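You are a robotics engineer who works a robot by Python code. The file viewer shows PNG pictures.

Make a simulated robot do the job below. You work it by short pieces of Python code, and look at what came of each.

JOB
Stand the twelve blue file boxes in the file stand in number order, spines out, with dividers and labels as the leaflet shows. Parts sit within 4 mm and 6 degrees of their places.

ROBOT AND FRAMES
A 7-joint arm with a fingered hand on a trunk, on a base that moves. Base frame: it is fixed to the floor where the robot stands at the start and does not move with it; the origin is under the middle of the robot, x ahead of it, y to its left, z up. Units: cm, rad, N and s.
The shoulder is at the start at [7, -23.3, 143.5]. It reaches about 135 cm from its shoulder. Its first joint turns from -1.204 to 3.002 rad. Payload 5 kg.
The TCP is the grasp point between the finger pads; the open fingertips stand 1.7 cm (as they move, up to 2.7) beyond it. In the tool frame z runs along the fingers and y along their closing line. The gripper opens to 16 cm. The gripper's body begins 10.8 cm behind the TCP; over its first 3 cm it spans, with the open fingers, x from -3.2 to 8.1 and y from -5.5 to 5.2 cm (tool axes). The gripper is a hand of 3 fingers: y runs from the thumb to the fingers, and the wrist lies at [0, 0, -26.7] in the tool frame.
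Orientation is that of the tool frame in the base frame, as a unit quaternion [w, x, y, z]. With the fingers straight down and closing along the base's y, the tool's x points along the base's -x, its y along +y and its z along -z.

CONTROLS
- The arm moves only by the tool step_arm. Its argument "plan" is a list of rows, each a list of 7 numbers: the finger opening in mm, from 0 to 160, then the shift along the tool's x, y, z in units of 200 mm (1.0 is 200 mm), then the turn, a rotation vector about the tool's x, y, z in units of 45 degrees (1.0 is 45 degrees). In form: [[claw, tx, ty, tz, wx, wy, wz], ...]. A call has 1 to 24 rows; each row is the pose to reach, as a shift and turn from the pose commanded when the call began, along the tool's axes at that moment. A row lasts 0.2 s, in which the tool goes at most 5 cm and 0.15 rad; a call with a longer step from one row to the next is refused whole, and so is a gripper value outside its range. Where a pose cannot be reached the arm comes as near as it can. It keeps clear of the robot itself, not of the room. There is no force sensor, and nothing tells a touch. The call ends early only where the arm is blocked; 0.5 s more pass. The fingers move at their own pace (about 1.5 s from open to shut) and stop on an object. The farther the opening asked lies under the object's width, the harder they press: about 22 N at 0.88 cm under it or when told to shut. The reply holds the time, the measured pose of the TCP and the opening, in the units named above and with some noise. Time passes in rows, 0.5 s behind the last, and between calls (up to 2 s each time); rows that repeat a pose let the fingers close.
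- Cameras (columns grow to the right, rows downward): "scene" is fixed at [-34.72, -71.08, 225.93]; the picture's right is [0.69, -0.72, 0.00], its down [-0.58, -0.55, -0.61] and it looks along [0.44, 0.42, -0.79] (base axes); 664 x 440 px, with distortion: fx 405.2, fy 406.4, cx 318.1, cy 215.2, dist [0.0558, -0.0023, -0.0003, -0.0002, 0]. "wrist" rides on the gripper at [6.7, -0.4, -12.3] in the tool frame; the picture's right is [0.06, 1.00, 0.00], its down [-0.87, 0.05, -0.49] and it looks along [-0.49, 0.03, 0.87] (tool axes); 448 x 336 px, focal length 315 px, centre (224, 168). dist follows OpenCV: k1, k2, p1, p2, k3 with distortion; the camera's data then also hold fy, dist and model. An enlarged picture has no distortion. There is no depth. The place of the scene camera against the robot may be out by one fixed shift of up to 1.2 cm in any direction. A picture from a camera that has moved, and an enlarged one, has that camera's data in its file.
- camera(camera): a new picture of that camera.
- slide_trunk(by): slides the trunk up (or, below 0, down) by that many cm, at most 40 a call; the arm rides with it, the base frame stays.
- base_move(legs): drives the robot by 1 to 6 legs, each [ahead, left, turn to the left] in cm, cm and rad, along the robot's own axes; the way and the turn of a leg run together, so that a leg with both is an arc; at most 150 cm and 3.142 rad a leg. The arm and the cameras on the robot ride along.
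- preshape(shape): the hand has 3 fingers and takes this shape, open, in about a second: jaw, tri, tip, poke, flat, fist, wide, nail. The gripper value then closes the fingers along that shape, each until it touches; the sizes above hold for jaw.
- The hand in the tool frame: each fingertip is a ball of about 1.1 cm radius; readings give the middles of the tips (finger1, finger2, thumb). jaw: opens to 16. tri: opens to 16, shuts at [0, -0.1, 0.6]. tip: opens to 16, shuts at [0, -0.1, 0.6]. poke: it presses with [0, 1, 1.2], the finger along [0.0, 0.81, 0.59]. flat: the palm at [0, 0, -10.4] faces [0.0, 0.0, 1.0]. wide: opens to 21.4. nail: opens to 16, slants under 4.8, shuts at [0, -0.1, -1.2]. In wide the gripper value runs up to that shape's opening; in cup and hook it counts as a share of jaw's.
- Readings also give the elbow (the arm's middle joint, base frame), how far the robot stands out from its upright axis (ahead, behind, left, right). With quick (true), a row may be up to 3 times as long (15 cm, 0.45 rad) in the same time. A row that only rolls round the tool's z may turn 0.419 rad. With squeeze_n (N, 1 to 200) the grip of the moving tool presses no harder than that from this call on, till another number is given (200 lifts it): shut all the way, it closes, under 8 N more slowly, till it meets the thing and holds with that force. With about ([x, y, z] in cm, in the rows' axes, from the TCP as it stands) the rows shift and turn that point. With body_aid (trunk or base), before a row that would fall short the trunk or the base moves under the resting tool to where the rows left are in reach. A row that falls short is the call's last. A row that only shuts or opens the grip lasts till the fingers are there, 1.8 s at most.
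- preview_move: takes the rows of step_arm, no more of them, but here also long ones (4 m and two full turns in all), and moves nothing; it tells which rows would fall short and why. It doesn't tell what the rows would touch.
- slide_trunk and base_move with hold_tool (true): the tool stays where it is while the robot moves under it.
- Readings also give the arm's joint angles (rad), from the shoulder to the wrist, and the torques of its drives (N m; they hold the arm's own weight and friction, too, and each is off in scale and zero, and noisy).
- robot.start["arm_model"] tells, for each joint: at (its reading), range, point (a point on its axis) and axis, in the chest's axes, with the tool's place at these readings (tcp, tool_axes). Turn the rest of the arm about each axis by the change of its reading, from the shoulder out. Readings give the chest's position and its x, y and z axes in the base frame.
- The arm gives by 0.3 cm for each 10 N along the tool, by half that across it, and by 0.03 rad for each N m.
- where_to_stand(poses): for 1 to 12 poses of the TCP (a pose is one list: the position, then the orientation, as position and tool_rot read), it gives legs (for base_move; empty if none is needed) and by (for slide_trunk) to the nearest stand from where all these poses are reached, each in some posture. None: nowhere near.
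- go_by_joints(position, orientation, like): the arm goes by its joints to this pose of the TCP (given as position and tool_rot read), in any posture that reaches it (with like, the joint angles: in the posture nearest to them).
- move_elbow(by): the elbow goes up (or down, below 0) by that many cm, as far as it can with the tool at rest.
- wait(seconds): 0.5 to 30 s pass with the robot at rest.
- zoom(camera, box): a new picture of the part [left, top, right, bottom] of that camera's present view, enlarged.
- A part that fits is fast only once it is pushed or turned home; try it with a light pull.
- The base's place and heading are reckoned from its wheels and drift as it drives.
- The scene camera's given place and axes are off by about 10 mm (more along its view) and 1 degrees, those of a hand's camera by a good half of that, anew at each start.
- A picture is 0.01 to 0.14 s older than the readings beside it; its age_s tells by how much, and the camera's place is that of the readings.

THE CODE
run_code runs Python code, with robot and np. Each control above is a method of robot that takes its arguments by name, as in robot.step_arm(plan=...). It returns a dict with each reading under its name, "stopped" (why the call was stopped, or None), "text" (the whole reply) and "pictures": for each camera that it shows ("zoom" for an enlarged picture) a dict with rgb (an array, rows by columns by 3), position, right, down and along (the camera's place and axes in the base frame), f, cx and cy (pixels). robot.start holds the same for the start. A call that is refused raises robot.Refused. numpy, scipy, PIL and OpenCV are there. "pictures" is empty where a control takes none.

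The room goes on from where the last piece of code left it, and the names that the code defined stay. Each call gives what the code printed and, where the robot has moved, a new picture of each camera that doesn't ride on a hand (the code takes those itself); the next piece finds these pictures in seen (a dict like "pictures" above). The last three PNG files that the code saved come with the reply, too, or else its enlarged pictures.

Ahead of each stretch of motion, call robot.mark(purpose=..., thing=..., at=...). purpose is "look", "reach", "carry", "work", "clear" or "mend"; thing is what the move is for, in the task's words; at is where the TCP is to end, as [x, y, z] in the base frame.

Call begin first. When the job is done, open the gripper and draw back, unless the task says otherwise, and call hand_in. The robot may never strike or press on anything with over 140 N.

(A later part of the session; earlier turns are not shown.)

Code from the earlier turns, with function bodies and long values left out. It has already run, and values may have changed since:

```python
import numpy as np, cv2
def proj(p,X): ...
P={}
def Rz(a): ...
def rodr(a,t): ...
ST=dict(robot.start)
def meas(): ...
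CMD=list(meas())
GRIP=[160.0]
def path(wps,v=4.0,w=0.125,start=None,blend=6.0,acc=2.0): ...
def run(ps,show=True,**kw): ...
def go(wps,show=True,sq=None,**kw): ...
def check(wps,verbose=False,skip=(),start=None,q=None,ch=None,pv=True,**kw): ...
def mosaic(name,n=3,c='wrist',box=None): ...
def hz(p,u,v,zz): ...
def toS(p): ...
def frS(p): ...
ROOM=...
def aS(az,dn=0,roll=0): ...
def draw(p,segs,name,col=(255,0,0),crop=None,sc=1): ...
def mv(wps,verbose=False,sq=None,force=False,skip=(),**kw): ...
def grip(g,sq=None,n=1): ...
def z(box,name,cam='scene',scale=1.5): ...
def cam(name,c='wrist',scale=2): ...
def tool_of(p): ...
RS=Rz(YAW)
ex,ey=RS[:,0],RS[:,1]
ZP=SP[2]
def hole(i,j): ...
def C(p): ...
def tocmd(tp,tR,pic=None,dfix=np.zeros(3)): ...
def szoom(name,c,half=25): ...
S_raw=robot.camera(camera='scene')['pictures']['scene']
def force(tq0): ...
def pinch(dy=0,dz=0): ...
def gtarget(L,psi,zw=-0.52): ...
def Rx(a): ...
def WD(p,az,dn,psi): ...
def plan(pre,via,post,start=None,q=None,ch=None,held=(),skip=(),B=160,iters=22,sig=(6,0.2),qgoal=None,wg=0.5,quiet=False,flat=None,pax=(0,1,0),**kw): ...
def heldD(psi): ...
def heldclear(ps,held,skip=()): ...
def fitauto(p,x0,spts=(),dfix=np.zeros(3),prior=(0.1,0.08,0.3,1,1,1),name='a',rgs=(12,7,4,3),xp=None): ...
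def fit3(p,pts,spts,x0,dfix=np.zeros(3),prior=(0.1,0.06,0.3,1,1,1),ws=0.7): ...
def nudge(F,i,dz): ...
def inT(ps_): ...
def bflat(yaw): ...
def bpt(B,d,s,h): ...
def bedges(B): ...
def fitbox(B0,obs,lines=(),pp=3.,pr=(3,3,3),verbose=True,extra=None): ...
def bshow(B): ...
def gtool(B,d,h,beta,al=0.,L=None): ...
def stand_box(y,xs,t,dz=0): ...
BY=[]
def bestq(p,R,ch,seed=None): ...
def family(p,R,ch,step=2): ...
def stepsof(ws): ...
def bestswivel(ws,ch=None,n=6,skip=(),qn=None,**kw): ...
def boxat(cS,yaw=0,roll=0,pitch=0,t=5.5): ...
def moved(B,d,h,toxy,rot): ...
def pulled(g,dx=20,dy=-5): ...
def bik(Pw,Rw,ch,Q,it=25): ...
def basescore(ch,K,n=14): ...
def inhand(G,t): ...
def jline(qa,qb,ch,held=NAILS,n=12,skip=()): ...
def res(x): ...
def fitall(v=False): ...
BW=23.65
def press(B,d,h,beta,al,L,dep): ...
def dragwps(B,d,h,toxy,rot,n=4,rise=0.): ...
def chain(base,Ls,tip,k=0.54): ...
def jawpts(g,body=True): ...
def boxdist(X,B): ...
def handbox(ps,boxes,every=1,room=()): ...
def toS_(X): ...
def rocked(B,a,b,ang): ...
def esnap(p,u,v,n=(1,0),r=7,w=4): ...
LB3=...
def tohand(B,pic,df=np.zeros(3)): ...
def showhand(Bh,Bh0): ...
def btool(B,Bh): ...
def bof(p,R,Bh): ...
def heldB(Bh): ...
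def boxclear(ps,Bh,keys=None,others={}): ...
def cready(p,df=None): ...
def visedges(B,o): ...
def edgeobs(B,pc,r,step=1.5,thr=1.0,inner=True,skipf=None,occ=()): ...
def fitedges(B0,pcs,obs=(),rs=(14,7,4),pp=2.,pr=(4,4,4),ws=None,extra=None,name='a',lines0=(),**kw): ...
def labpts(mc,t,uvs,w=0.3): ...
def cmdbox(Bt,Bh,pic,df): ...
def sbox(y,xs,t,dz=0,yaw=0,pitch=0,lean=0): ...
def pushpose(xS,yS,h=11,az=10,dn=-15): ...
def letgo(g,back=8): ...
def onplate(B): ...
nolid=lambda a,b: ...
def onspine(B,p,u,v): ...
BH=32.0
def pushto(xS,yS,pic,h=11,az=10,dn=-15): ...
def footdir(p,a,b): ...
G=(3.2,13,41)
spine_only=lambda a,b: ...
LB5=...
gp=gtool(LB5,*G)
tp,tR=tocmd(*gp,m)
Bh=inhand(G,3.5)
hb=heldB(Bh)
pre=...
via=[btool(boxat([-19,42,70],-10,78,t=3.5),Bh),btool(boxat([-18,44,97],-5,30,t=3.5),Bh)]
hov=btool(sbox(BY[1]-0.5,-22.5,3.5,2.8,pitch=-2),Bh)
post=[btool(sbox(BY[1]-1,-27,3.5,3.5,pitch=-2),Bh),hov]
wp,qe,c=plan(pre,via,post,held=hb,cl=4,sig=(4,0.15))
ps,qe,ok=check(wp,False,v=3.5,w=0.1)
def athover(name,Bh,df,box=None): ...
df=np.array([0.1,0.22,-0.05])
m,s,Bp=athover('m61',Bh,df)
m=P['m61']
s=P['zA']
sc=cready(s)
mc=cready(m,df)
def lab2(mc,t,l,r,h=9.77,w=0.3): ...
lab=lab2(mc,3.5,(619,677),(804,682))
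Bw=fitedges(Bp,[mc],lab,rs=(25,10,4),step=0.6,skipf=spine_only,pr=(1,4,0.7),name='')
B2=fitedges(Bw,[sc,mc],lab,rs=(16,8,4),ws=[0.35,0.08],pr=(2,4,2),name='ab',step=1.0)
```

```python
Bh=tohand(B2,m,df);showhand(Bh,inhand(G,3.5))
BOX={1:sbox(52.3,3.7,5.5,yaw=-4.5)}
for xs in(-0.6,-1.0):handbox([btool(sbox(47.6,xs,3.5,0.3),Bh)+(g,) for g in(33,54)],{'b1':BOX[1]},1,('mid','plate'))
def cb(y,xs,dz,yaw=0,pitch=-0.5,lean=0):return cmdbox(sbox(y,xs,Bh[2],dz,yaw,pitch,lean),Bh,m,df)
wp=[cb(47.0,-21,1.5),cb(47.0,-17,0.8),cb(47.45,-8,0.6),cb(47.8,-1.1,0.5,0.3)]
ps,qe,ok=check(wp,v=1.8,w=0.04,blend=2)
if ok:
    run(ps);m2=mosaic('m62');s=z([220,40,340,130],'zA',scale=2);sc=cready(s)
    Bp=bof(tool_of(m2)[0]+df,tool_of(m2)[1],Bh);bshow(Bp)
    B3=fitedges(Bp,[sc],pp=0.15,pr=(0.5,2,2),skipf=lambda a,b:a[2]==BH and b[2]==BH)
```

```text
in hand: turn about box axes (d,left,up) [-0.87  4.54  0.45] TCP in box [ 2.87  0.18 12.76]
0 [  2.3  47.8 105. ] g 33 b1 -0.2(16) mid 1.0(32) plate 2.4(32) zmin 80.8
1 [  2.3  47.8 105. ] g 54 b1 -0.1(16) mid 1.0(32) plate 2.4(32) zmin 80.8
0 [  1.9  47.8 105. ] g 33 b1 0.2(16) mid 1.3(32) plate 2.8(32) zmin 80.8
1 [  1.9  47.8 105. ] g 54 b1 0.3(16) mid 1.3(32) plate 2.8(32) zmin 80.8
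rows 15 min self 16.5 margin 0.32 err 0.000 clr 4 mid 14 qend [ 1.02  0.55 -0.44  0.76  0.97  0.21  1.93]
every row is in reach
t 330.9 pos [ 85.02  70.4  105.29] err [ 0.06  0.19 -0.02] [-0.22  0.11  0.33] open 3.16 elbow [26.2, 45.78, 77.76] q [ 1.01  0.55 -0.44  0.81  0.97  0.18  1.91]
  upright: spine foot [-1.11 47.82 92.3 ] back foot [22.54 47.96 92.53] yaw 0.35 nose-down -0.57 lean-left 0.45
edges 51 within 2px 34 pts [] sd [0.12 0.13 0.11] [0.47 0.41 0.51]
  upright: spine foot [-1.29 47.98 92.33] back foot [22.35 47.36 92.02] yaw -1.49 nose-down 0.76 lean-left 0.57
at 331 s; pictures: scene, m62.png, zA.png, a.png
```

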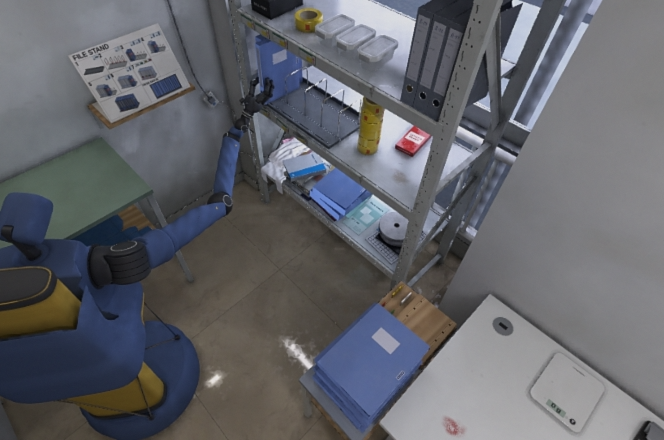

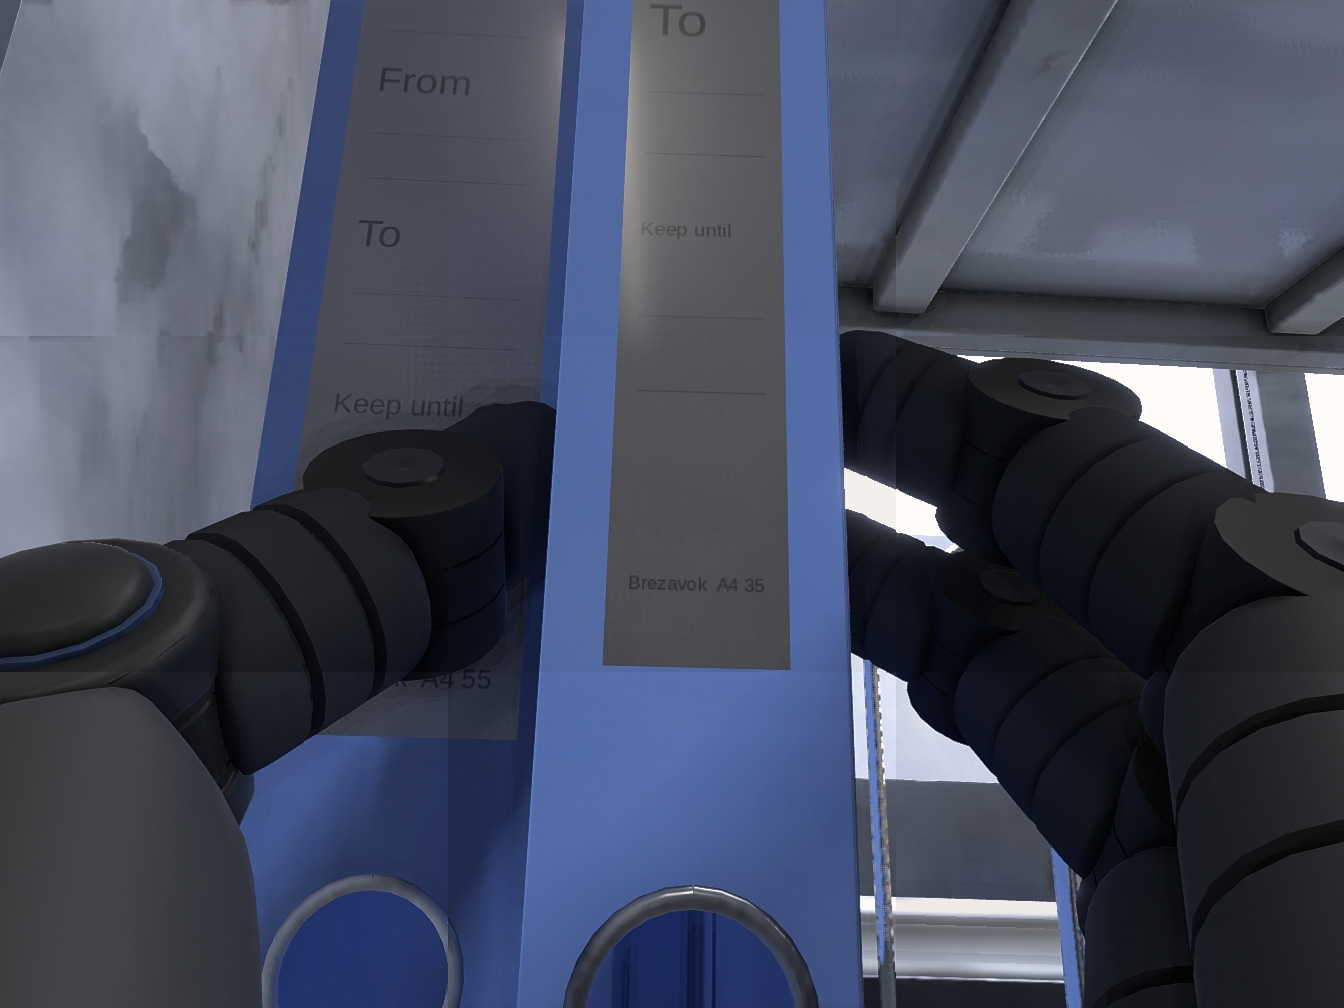

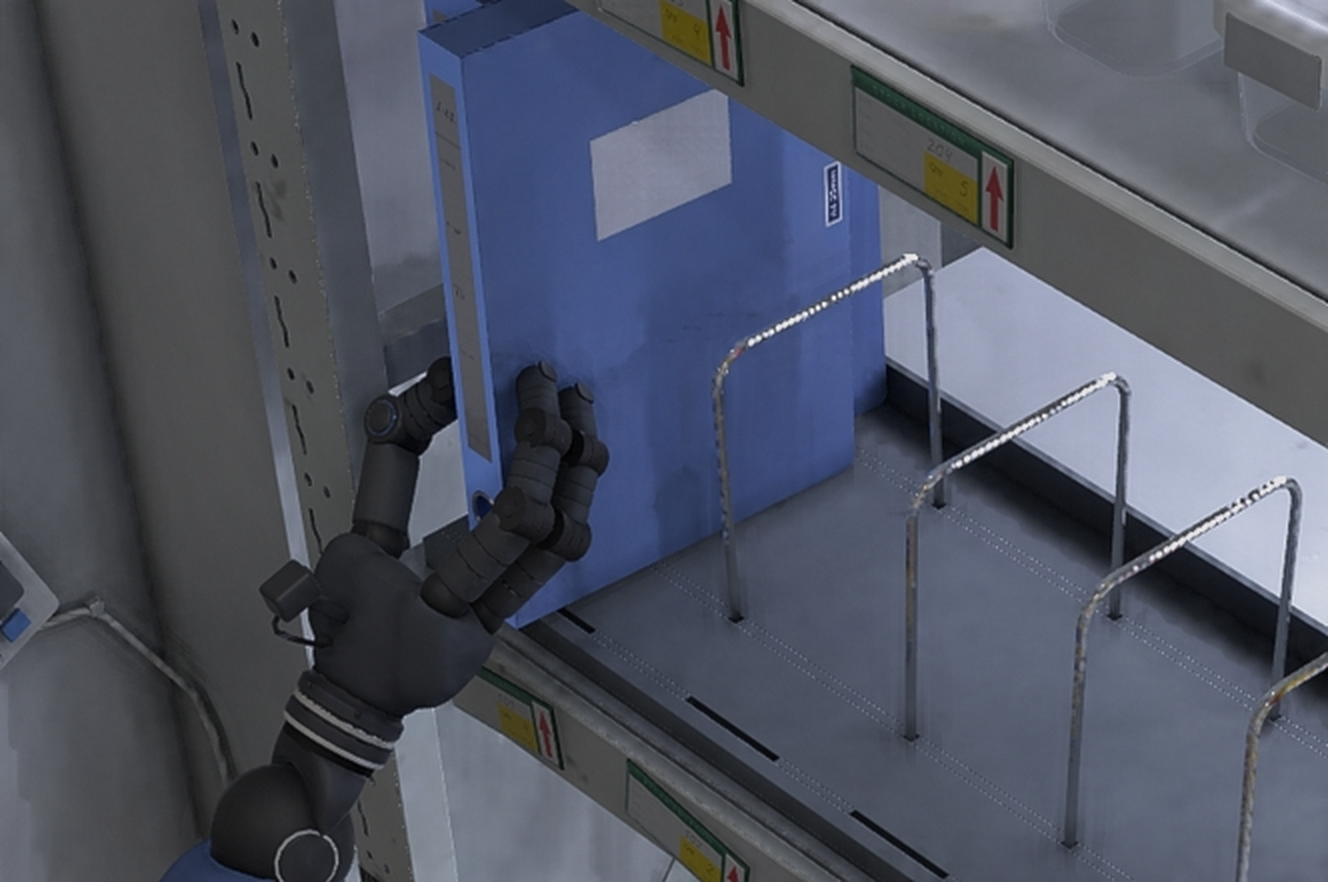

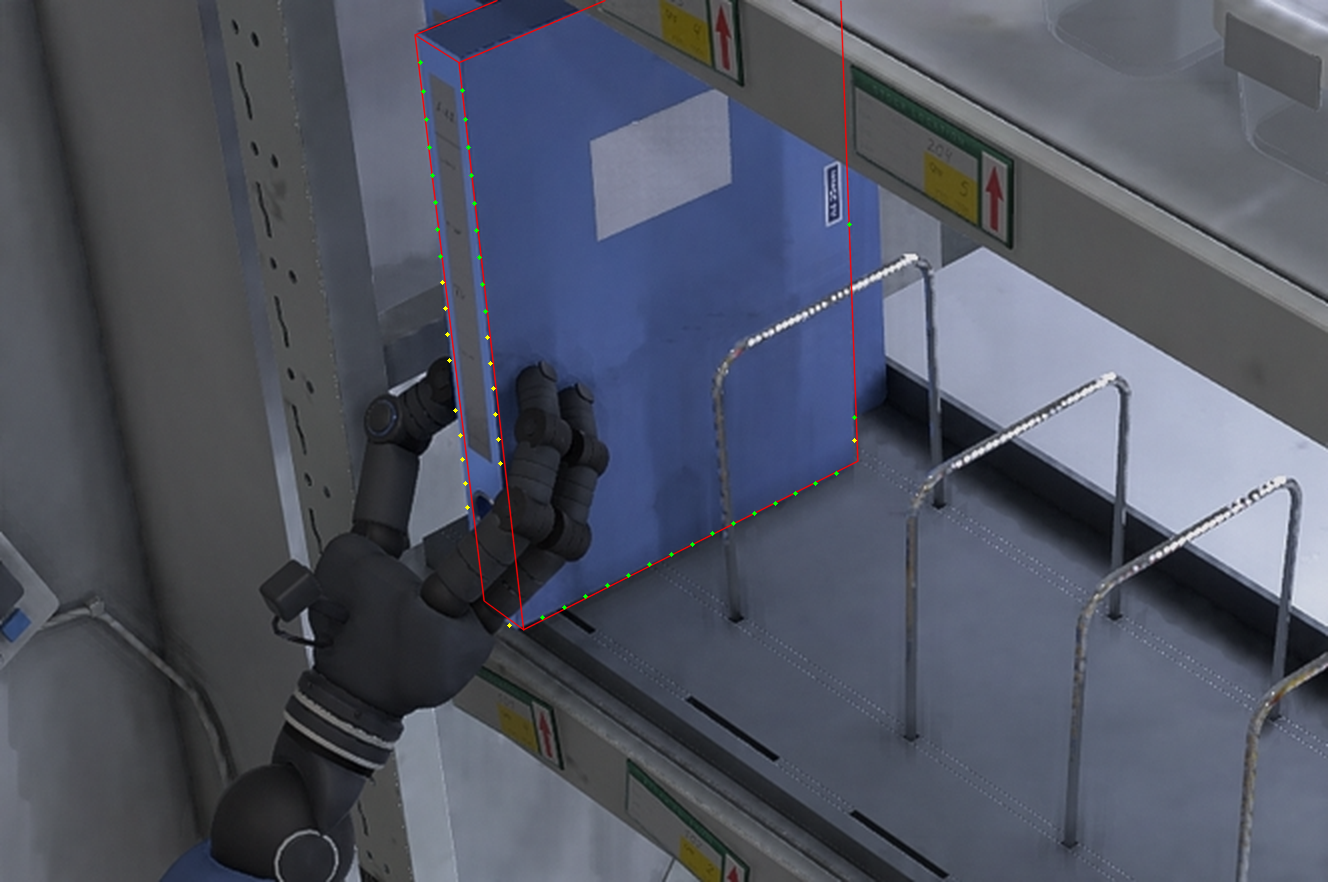

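```python
s2=szoom('zB',frS([22,47,94]),16)
draw(s2,[[frS([x_,y_,ZP]) for x_,y_ in[(15,49.47),(27.5,49.47)]],[frS([x_,y_,ZP]) for x_,y_ in[(10,45.75),(27.5,45.75)]],[frS([27.5,y_,ZP]) for y_ in(30,57)]],'a')
m=P['m62'];mc=cready(m,df)
lab=lab2(mc,3.5,(603,664.5),(790,669))
Bw=fitedges(B3,[mc],lab,rs=(10,4),step=0.6,skipf=spine_only,pr=(1,4,1),name='')
B1w=fitbox(BOX[1],[(mc,(0,-0.76,9.77),517,740)],[(mc,(0,1,0),(0,1,BH),*esnap(m,331,10)),(mc,(0,1,0),(0,1,BH),*esnap(m,255,490)),(mc,(0,0.76,0),(0,0.76,BH),*esnap(m,360,10)),(mc,(0,-0.76,0),(0,-0.76,BH),*esnap(m,567,10))],pp=0.5,pr=(1,1,2))
```

```text
edges 44 within 2px 44 pts [-0.9 -0.1  0.3  0.1] sd [0.12 0.02 0.03] [0.1  0.54 0.99]
  upright: spine foot [-1.52 47.97 92.45] back foot [22.11 47.37 91.66] yaw -1.45 nose-down 1.91 lean-left 0.75
res [-0.1 -0.  -0.7 -0.2  1.1 -0.4] sd [0.23 0.05 0.02] [0.14 0.52 1.84]
  upright: spine foot [ 3.71 52.47 91.73] back foot [27.3  50.81 91.55] yaw -4.03 nose-down 0.43 lean-left 0.83
at 331 s; pictures: zB.png, a.png
```

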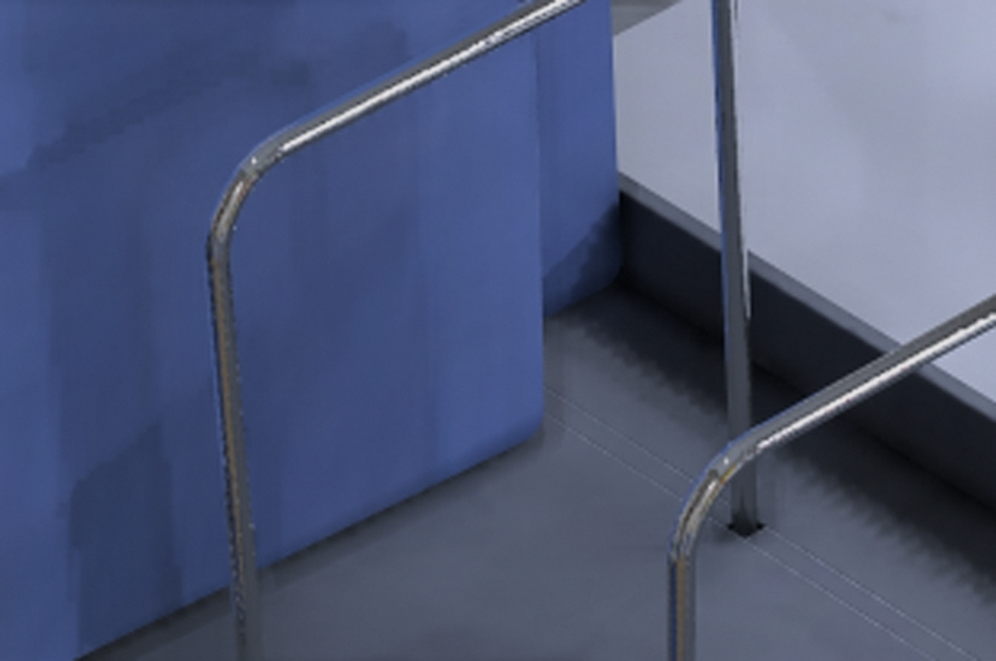

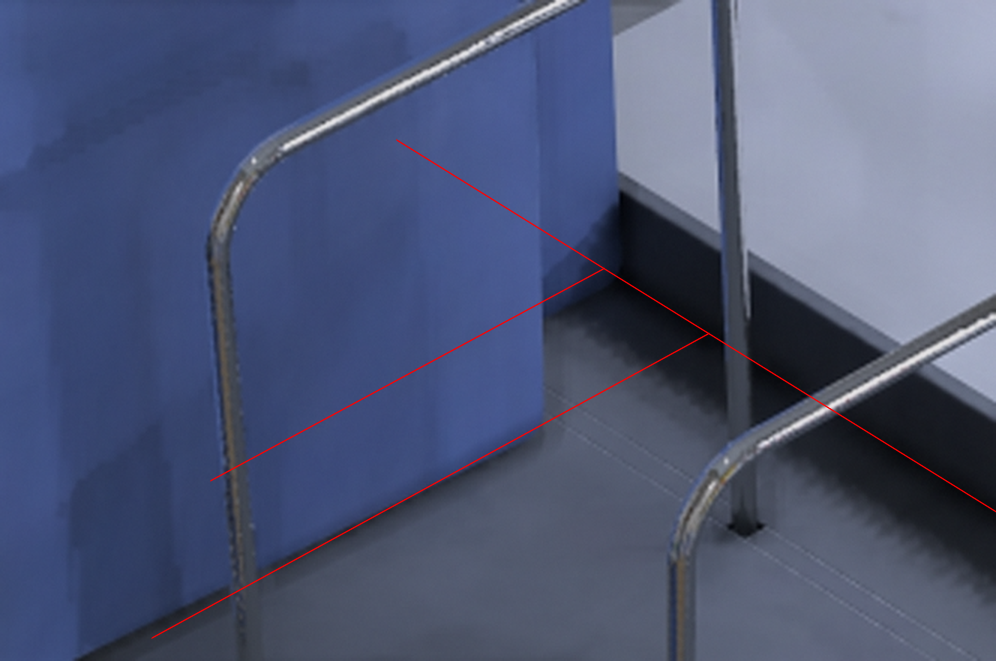

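```python
def about(pS,yaw=0,pitch=0,d=(0,0,0),base=None):
    p,R=base or CMD;c=frS(pS);Rr=Rz(np.radians(yaw))@rodr(ey,np.radians(pitch));return c+Rr@(p-c)+RS@np.array(d,float),Rr@R
robot.mark(purpose='work',thing='press file box A-01 against its divider',at=list(map(float,CMD[0])))
go([about([2,47.9,92],3.2,-1.2,(-0.15,-0.1,0))],v=0.4,w=0.015)
s2=szoom('zB',frS([22,47,94]),16)
draw(s2,[[frS([x_,y_,ZP]) for x_,y_ in[(15,49.47),(27.5,49.47)]],[frS([x_,y_,ZP]) for x_,y_ in[(10,45.75),(27.5,45.75)]],[frS([27.5,y_,ZP]) for y_ in(30,57)]],'zB')
m=mosaic('m63')
```

```text
t 332.9 pos [ 84.55  70.08 105.34] err [ 0.02 -0.03  0.04] [-0.18  0.27 -0.04] open 3.16 elbow [26.44, 44.04, 76.93] q [ 0.98  0.58 -0.44  0.85  0.95  0.19  1.94]
at 333 s; pictures: scene, zB.png, m63.png
```

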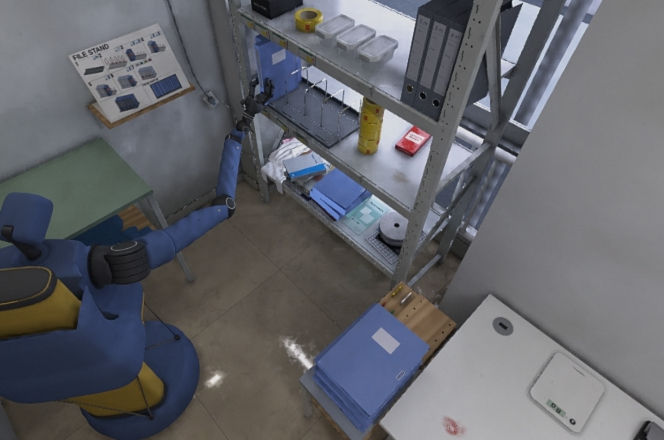

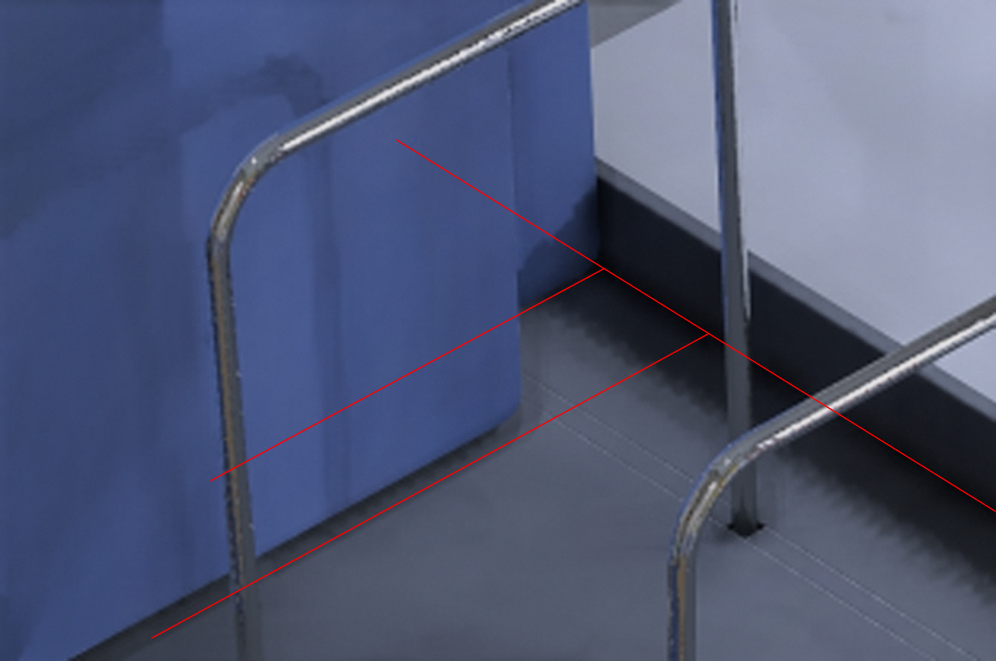

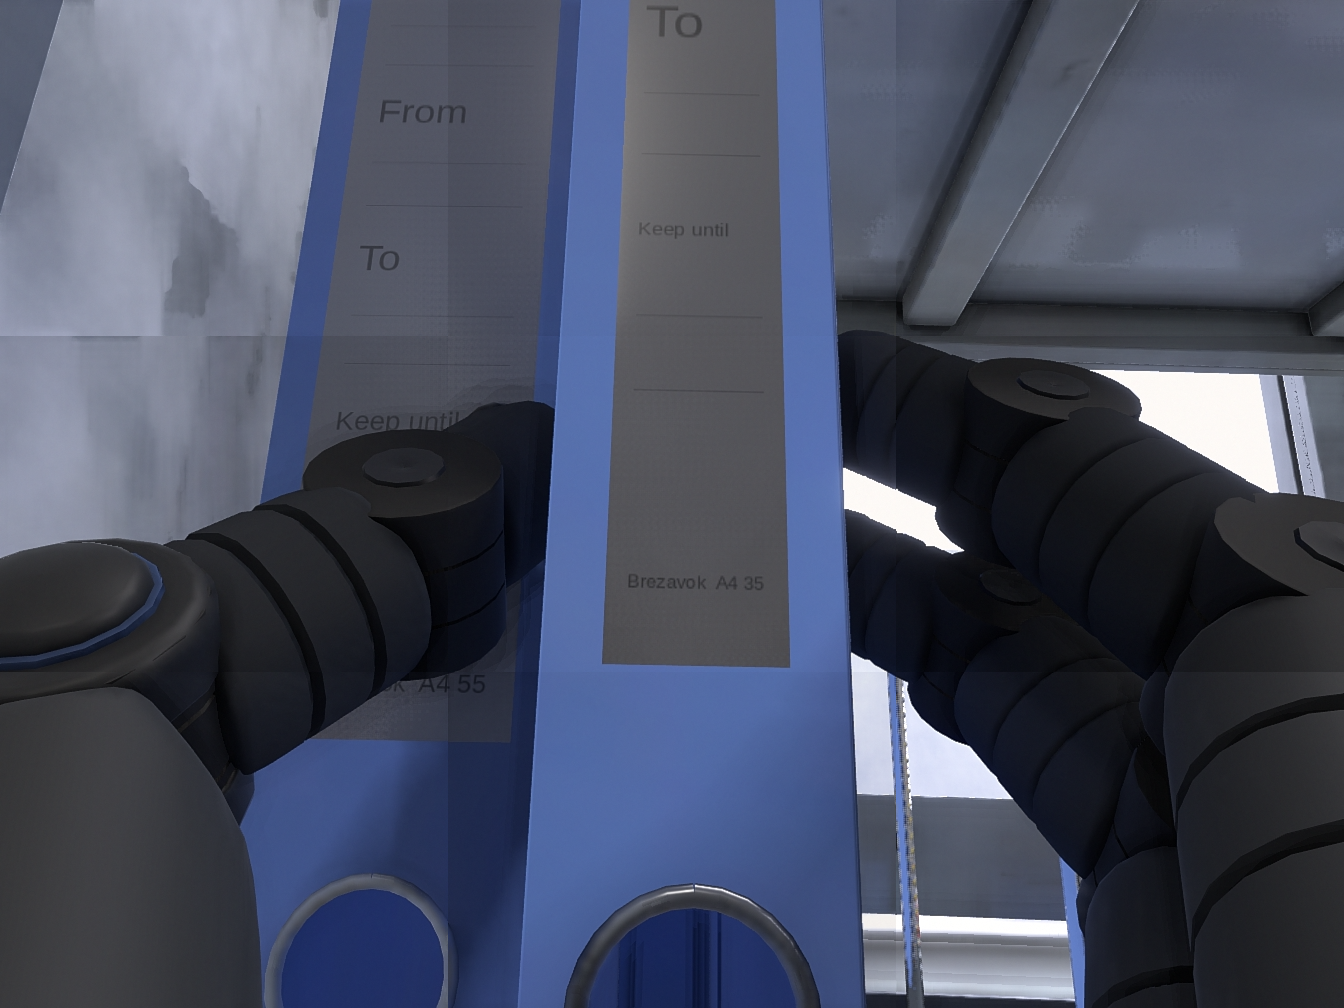

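```python
def pushpose(xS,yS,h=11.5,az=8,dn=-22,fy=1.3):
    R=aS(az,dn);return frS([xS-1.1,yS,ZP+h])-R@np.array([-1.5,fy,0.55]),R
def pushto(xS,yS,pic,df,**kw):return tocmd(*pushpose(xS,yS,**kw),pic,df)
robot.mark(purpose='carry',thing='file box A-02',at=list(map(float,CMD[0]-[0,0,0.5])))
go([about([2,47.9,92],-0.8,0,(0,-0.2,-0.55))],v=0.4,w=0.015,show=False)
m=cam('w1');a_=pushto(-2.9,46.8,m,df)
letgo(54,6)
wp=[(CMD[0]-ex*6.2,CMD[1],54),(a_[0]-ex*1.0,a_[1],4),a_+(4,)]
ps=path(wp,v=2,w=0.1,blend=1.0);handbox(ps,{'b2':sbox(47.65,-1.5,3.5),'b1':sbox(52.4,3.8,5.5)},1,('mid',))
robot.mark(purpose='reach',thing='spine of file box A-02',at=list(map(float,a_[0])))
```

```text
[[1.5, 3.63, 0.61], [-1.47, 3.98, 0.66], [0.04, -4.02, 0.51]]
0 [  0.9  47.4 104.8] g 54 b2 0.8(16) b1 1.7(16) mid 1.4(32) zmin 79.9
1 [ -0.4  47.4 104.8] g 54 b2 0.8(16) b1 2.9(16) mid 2.5(32) zmin 79.9
2 [ -2.2  47.4 104.8] g 54 b2 0.9(16) b1 4.8(16) mid 4.3(32) zmin 79.9
3 [ -4.1  47.4 104.8] g 54 b2 1.3(8) b1 6.6(16) mid 6.1(32) zmin 79.9
4 [ -5.1  47.5 104.7] g 49 b2 1.6(8) b1 7.6(16) mid 7.7(32) zmin 80.8
5 [ -5.3  47.5 104.7] g 38 b2 1.5(8) b1 7.9(16) mid 9.1(32) zmin 82.5
6 [ -5.6  47.6 104.7] g 28 b2 1.5(8) b1 7.9(8) mid 10.4(12) zmin 84.5
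7 [ -5.9  47.7 104.7] g 18 b2 1.8(8) b1 8.0(8) mid 10.9(12) zmin 86.5
8 [ -6.1  47.7 104.7] g 8 b2 2.1(8) b1 8.0(8) mid 11.4(12) zmin 88.5
9 [ -5.7  47.8 104.7] g 4 b2 1.8(8) b1 7.6(8) mid 11.3(12) zmin 89.5
10 [ -5.3  47.8 104.7] g 4 b2 1.4(8) b1 7.2(8) mid 11.1(12) zmin 89.5
at 336 s; pictures: scene, w1.png
```

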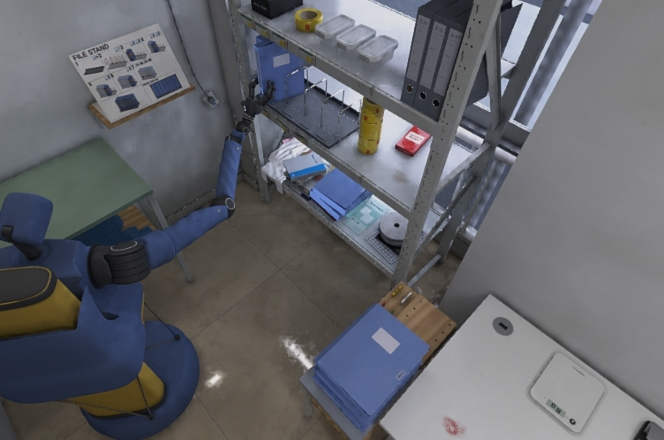

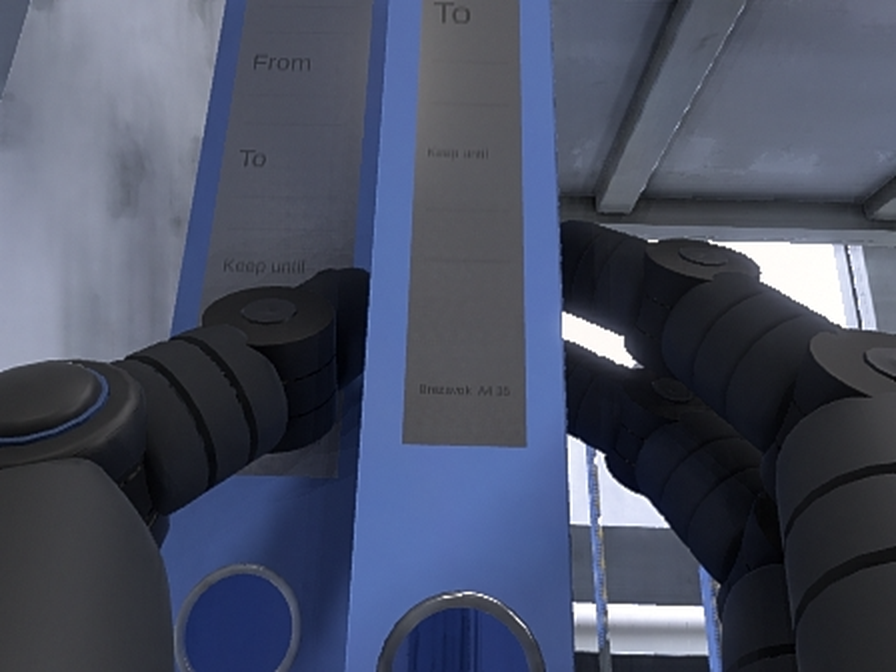

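```python
import inspect
print(len(ps), type(ps[0]), ps[0], ps[-1])
print(meas(), GRIP)
```

```text
11 <class 'tuple'> (array([ 84.09,  69.96, 104.75]), array([[-0.74, -0.05,  0.68],
       [ 0.03, -1.  , -0.04],
       [ 0.68, -0.01,  0.74]]), 54.0) (array([ 78.03,  70.81, 104.66]), array([[-0.38,  0.05,  0.92],
       [-0.01, -1.  ,  0.05],
       [ 0.93,  0.  ,  0.38]]), 4.0)
(array([ 84.44,  69.9 , 104.63]), array([[-0.73, -0.04,  0.68],
       [ 0.02, -1.  , -0.04],
       [ 0.68, -0.01,  0.73]])) [54.0]
at 336 s; pictures: none, as the robot has not moved
```

```python
run(ps)
m=mosaic('p2')
```

```text
t 338.3 pos [ 78.01  70.79 104.64] err [-0.02 -0.02 -0.02] [-0.    0.2  -0.04] open 0.62 elbow [25.02, 35.28, 72.18] q [ 0.8   0.67 -0.36  1.42  0.81 -0.5   1.72]
at 338 s; pictures: scene, p2.png
```

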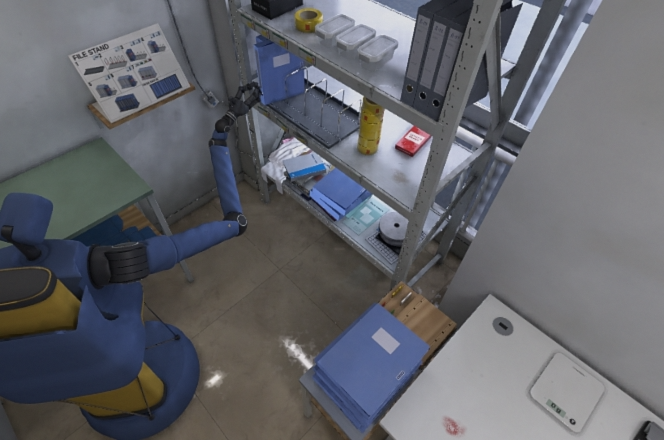

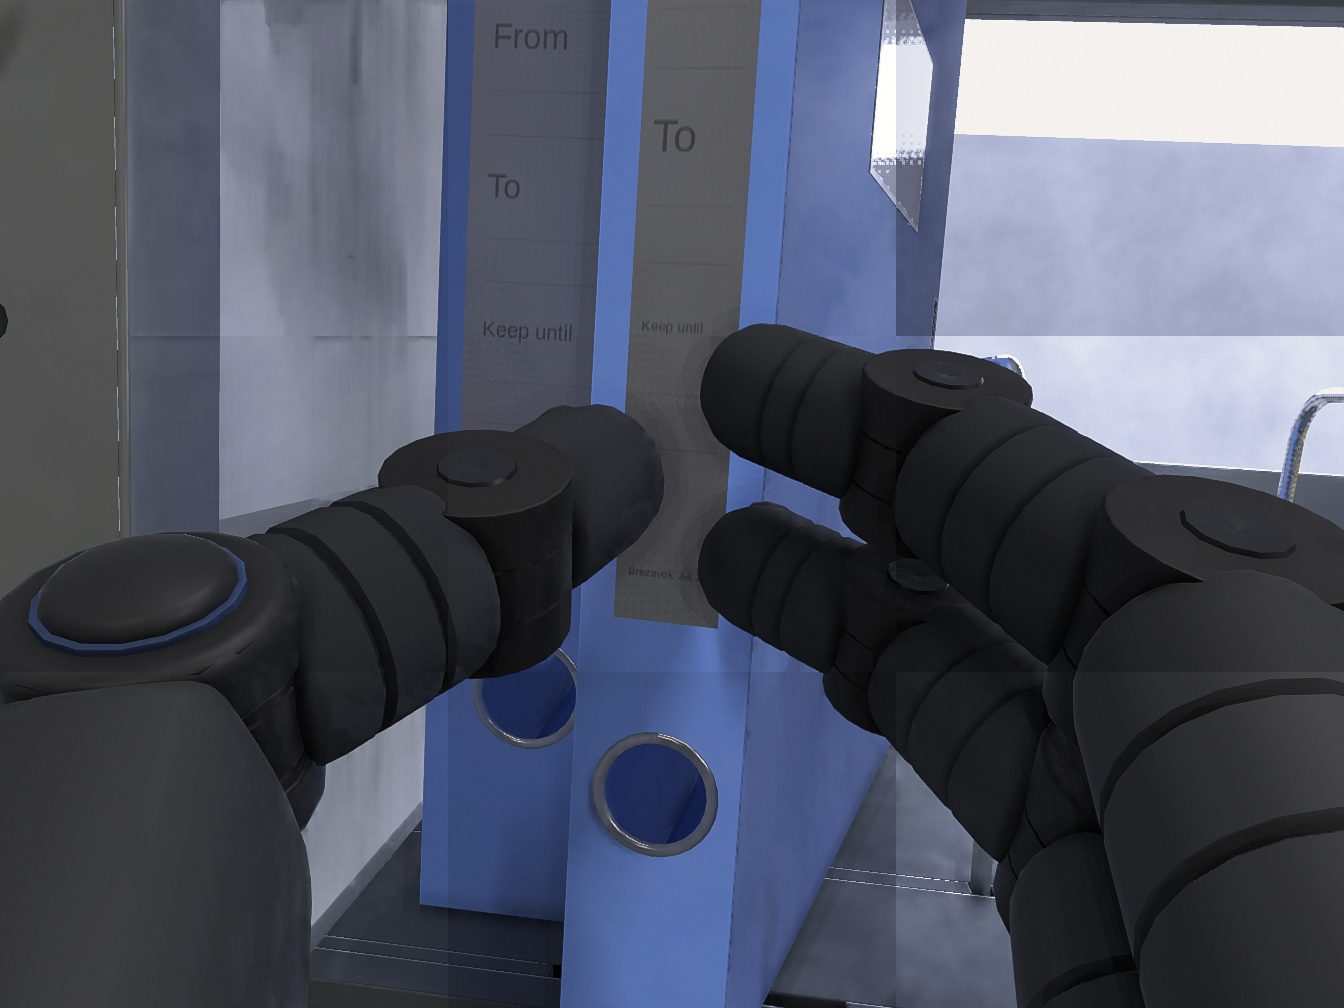

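```python
print(ROOM);print({k:toS(v[0]) for k,v in BOX.items()})
```

```text
{'upper': ([-2, -58, 132], [45, 66, 200]), 'mid': ([-2.2, -58, 83], [45, 66, 90.5]), 'low': ([-2, -58, 0], [45, 66, 38]), 'postR': ([-3, -58, 0], [4, -50, 200]), 'postL': ([-2.3, 59.5, 0], [2, 66, 200]), 'stool': ([-78, -95, 0], [-11, -61.5, 59]), 'stack': ([-76, -94, 0], [-40.4, -66.2, 84.5]), 'desk': ([-71, -200, 0], [0, -95, 76]), 'wall': ([0.5, -200, 0], [30, -78, 250]), 'green': ([-200, 42.5, 0], [-72.5, 110, 82]), 'ledge': ([-85, 75, 85], [-15, 110, 140]), 'tape': ([9, -19, 90], [20, -7, 122]), 'd2': ([7.4, 39, 92], [23.4, 40, 108]), 'd3': ([7.4, 25, 92], [23.4, 26, 108]), 'd1': ([7.4, 55, 92], [23.4, 56, 108]), 'd4': ([7.4, 13, 92], [23.4, 14, 108]), 'd5': ([7.4, 1, 92], [23.4, 2, 108]), 'pileL': ([-1, 19, 0], [30, 58, 48]), 'pileR': ([-1.5, -14, 0], [32, 13, 58.5]), 'b1': ([3.5, 43, 92], [28, 55.5, 124.5]), 'plate': ([0.2, 0, 90], [29, 57, 92])}
{1: array([ 3.7 , 52.3 , 91.97])}
at 338 s; pictures: none, as the robot has not moved
```

```python
mc=cready(m,df)
B2=fitedges(sbox(47.6,-1.5,3.5),[mc],lab2(mc,3.5,(613,616),(718,628)),extra=onplate,skipf=spine_only,name='a')
pT,RT_=tool_of(m);print('tips S',toS_(pT+df+np.array(ST['fingertips'])@RT_.T))
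print(toS(bpt(B2,0,-1,0)),toS(bpt(B2,0,1,0)))
print('box1 corner',toS(hz(m,421,904,ZP)+df))
```

```text
edges 13 within 2px 7 pts [-0.4 -0.2  1.1 -0.4 -0.2  0.   0. ] sd [0.18 0.04 0.02] [0.06 0.06 3.36]
  upright: spine foot [-1.63 48.39 91.97] back foot [21.99 47.33 91.97] yaw -2.57 nose-down -0.00 lean-left -0.00
tips S [[ -5.13  46.73 106.25]
 [ -3.9   46.67 103.47]
 [ -5.09  49.33 104.81]]
[-1.71 46.65 91.97] [-1.55 50.14 91.97]
box1 corner [ 3.83 54.99 91.92]
at 338 s; pictures: a.png
```

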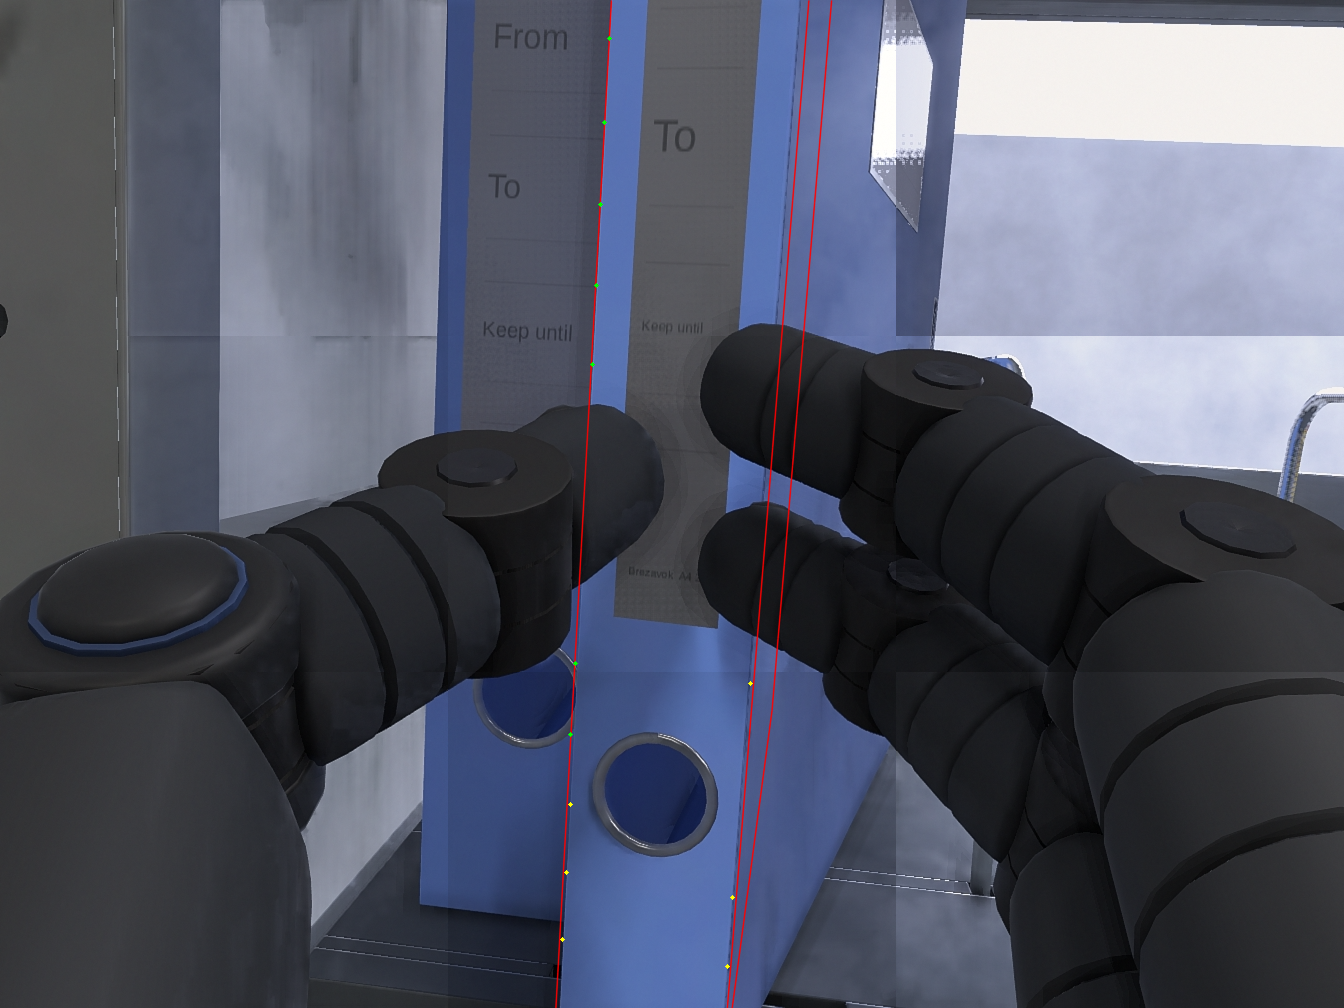

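```python
s=szoom('zA',frS([10,47,ZP+14]),55);P['s_p2']=s
draw(m,[[bpt(B2,0,-1,0),bpt(B2,BW,-1,0)]],'b')
print('cover bottom edge pts',[toS(hz(m,u,v,ZP)+df) for u,v in[(757,1005),(826,868),(885,752)]])
```

```text
cover bottom edge pts [array([ 1.45, 45.93, 91.92]), array([ 8.3 , 43.93, 91.92]), array([18.33, 40.99, 91.92])]
at 338 s; pictures: zA.png, b.png
```

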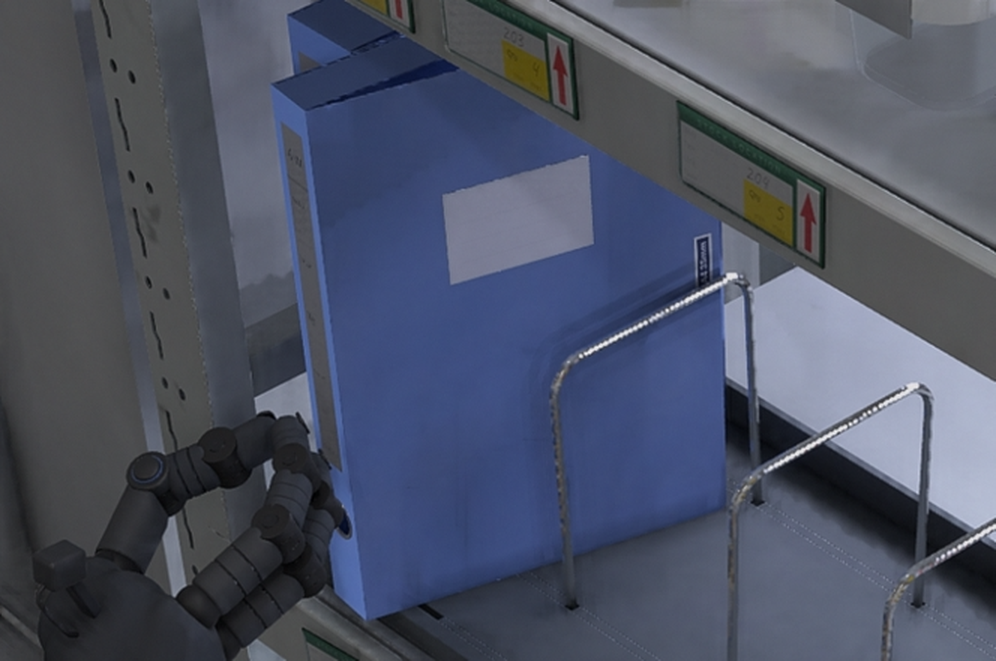

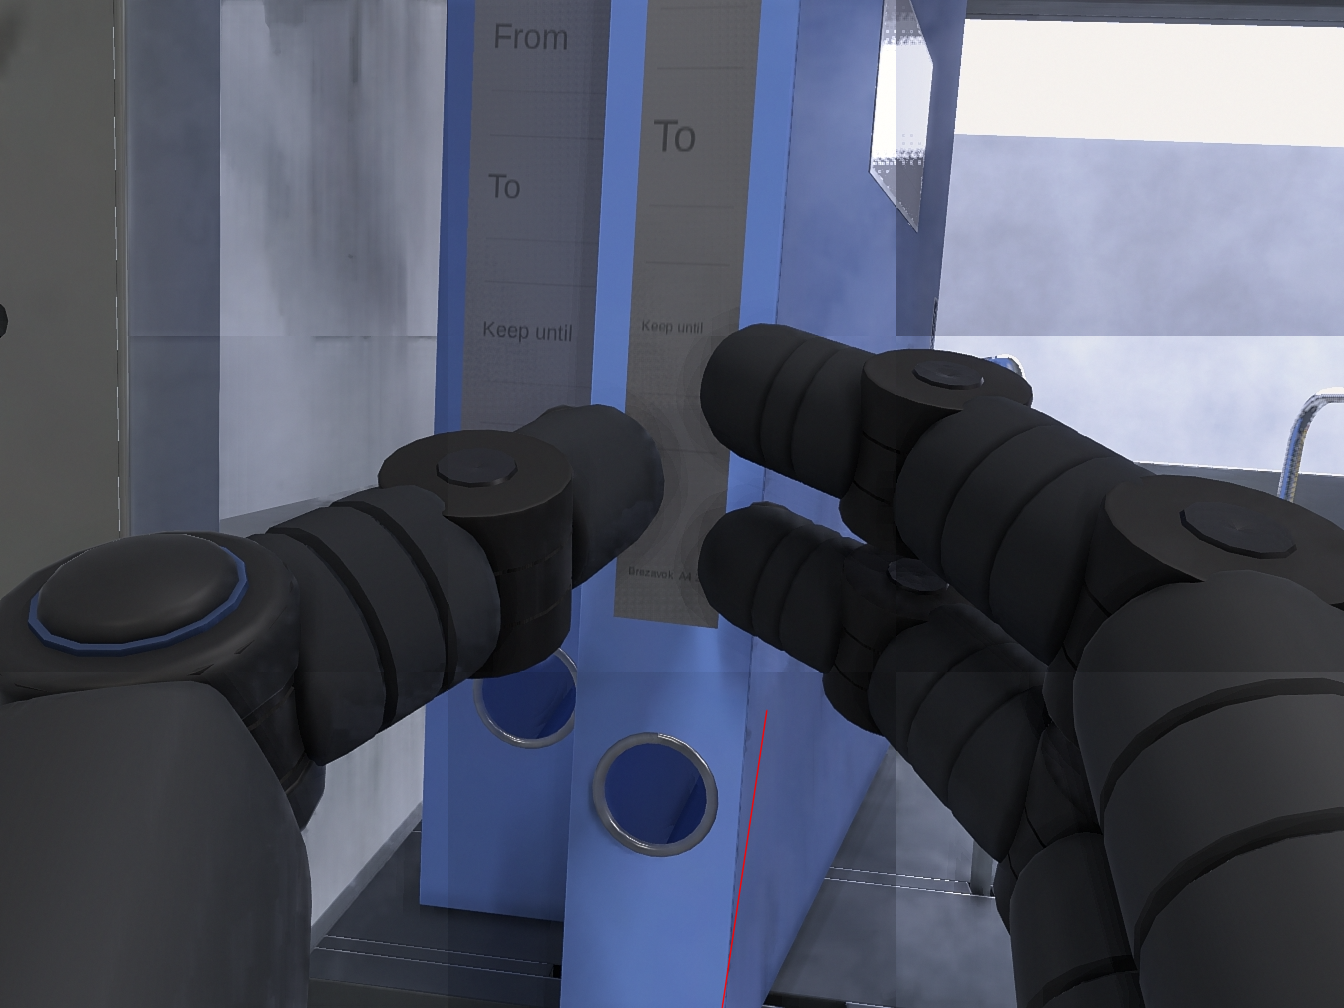

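```python
for u,v in[(725,510),(757,501),(571,605),(366,620),(333,594)]:print(toS(hz(s,u,v,ZP)))
s2=szoom('zB',frS([22,41,ZP+8]),18)
```

```text
[20.9  40.23 91.97]
[22.93 39.57 91.97]
[ 7.94 39.57 91.97]
[-1.73 46.82 91.97]
[-1.56 50.13 91.97]
at 338 s; pictures: zB.png
```

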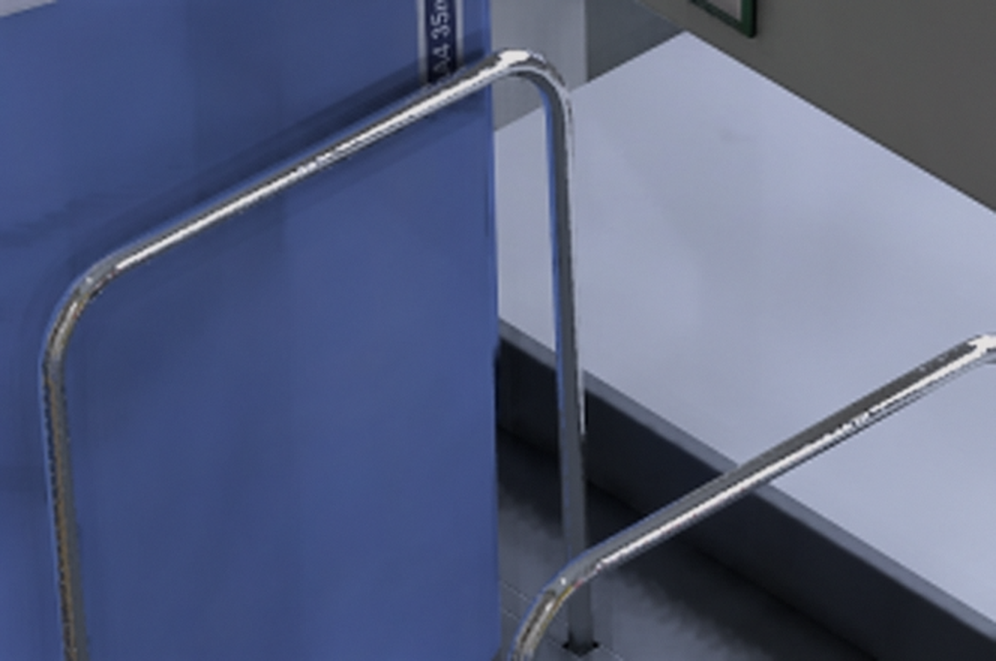

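```python
tq0=np.array(ST['joint torques'])
w1=pushto(-1.8,47.65,m,df);w2=pushto(1.0,47.0,m,df);w3=pushto(3.9,46.75,m,df)
ps,qe,ok=check([w1+(4,),w2+(4,),w3+(4,)],v=1.1,blend=0.6,skip=('b1','plate','d2','d1'))
robot.mark(purpose='work',thing='file box A-02',at=list(map(float,w3[0])))
if ok:
    run(ps);print(force(tq0))
    m=mosaic('p2b');s=szoom('zA',frS([10,47,ZP+14]),55)
```

```text
rows 9 min self 17.5 margin 0.67 err 0.000 clr 10 mid 14 qend [ 0.88  0.67 -0.35  1.21  0.69 -0.39  1.84]
every row is in reach
t 340.6 pos [ 84.31  70.58 104.61] err [-0.49  0.37 -0.09] [0.06 0.36 0.42] open 0.35 elbow [26.77, 37.05, 74.47] q [ 0.87  0.67 -0.35  1.25  0.7  -0.42  1.83]
[17.33 -4.35  1.12]
at 341 s; pictures: scene, p2b.png, zA.png
```

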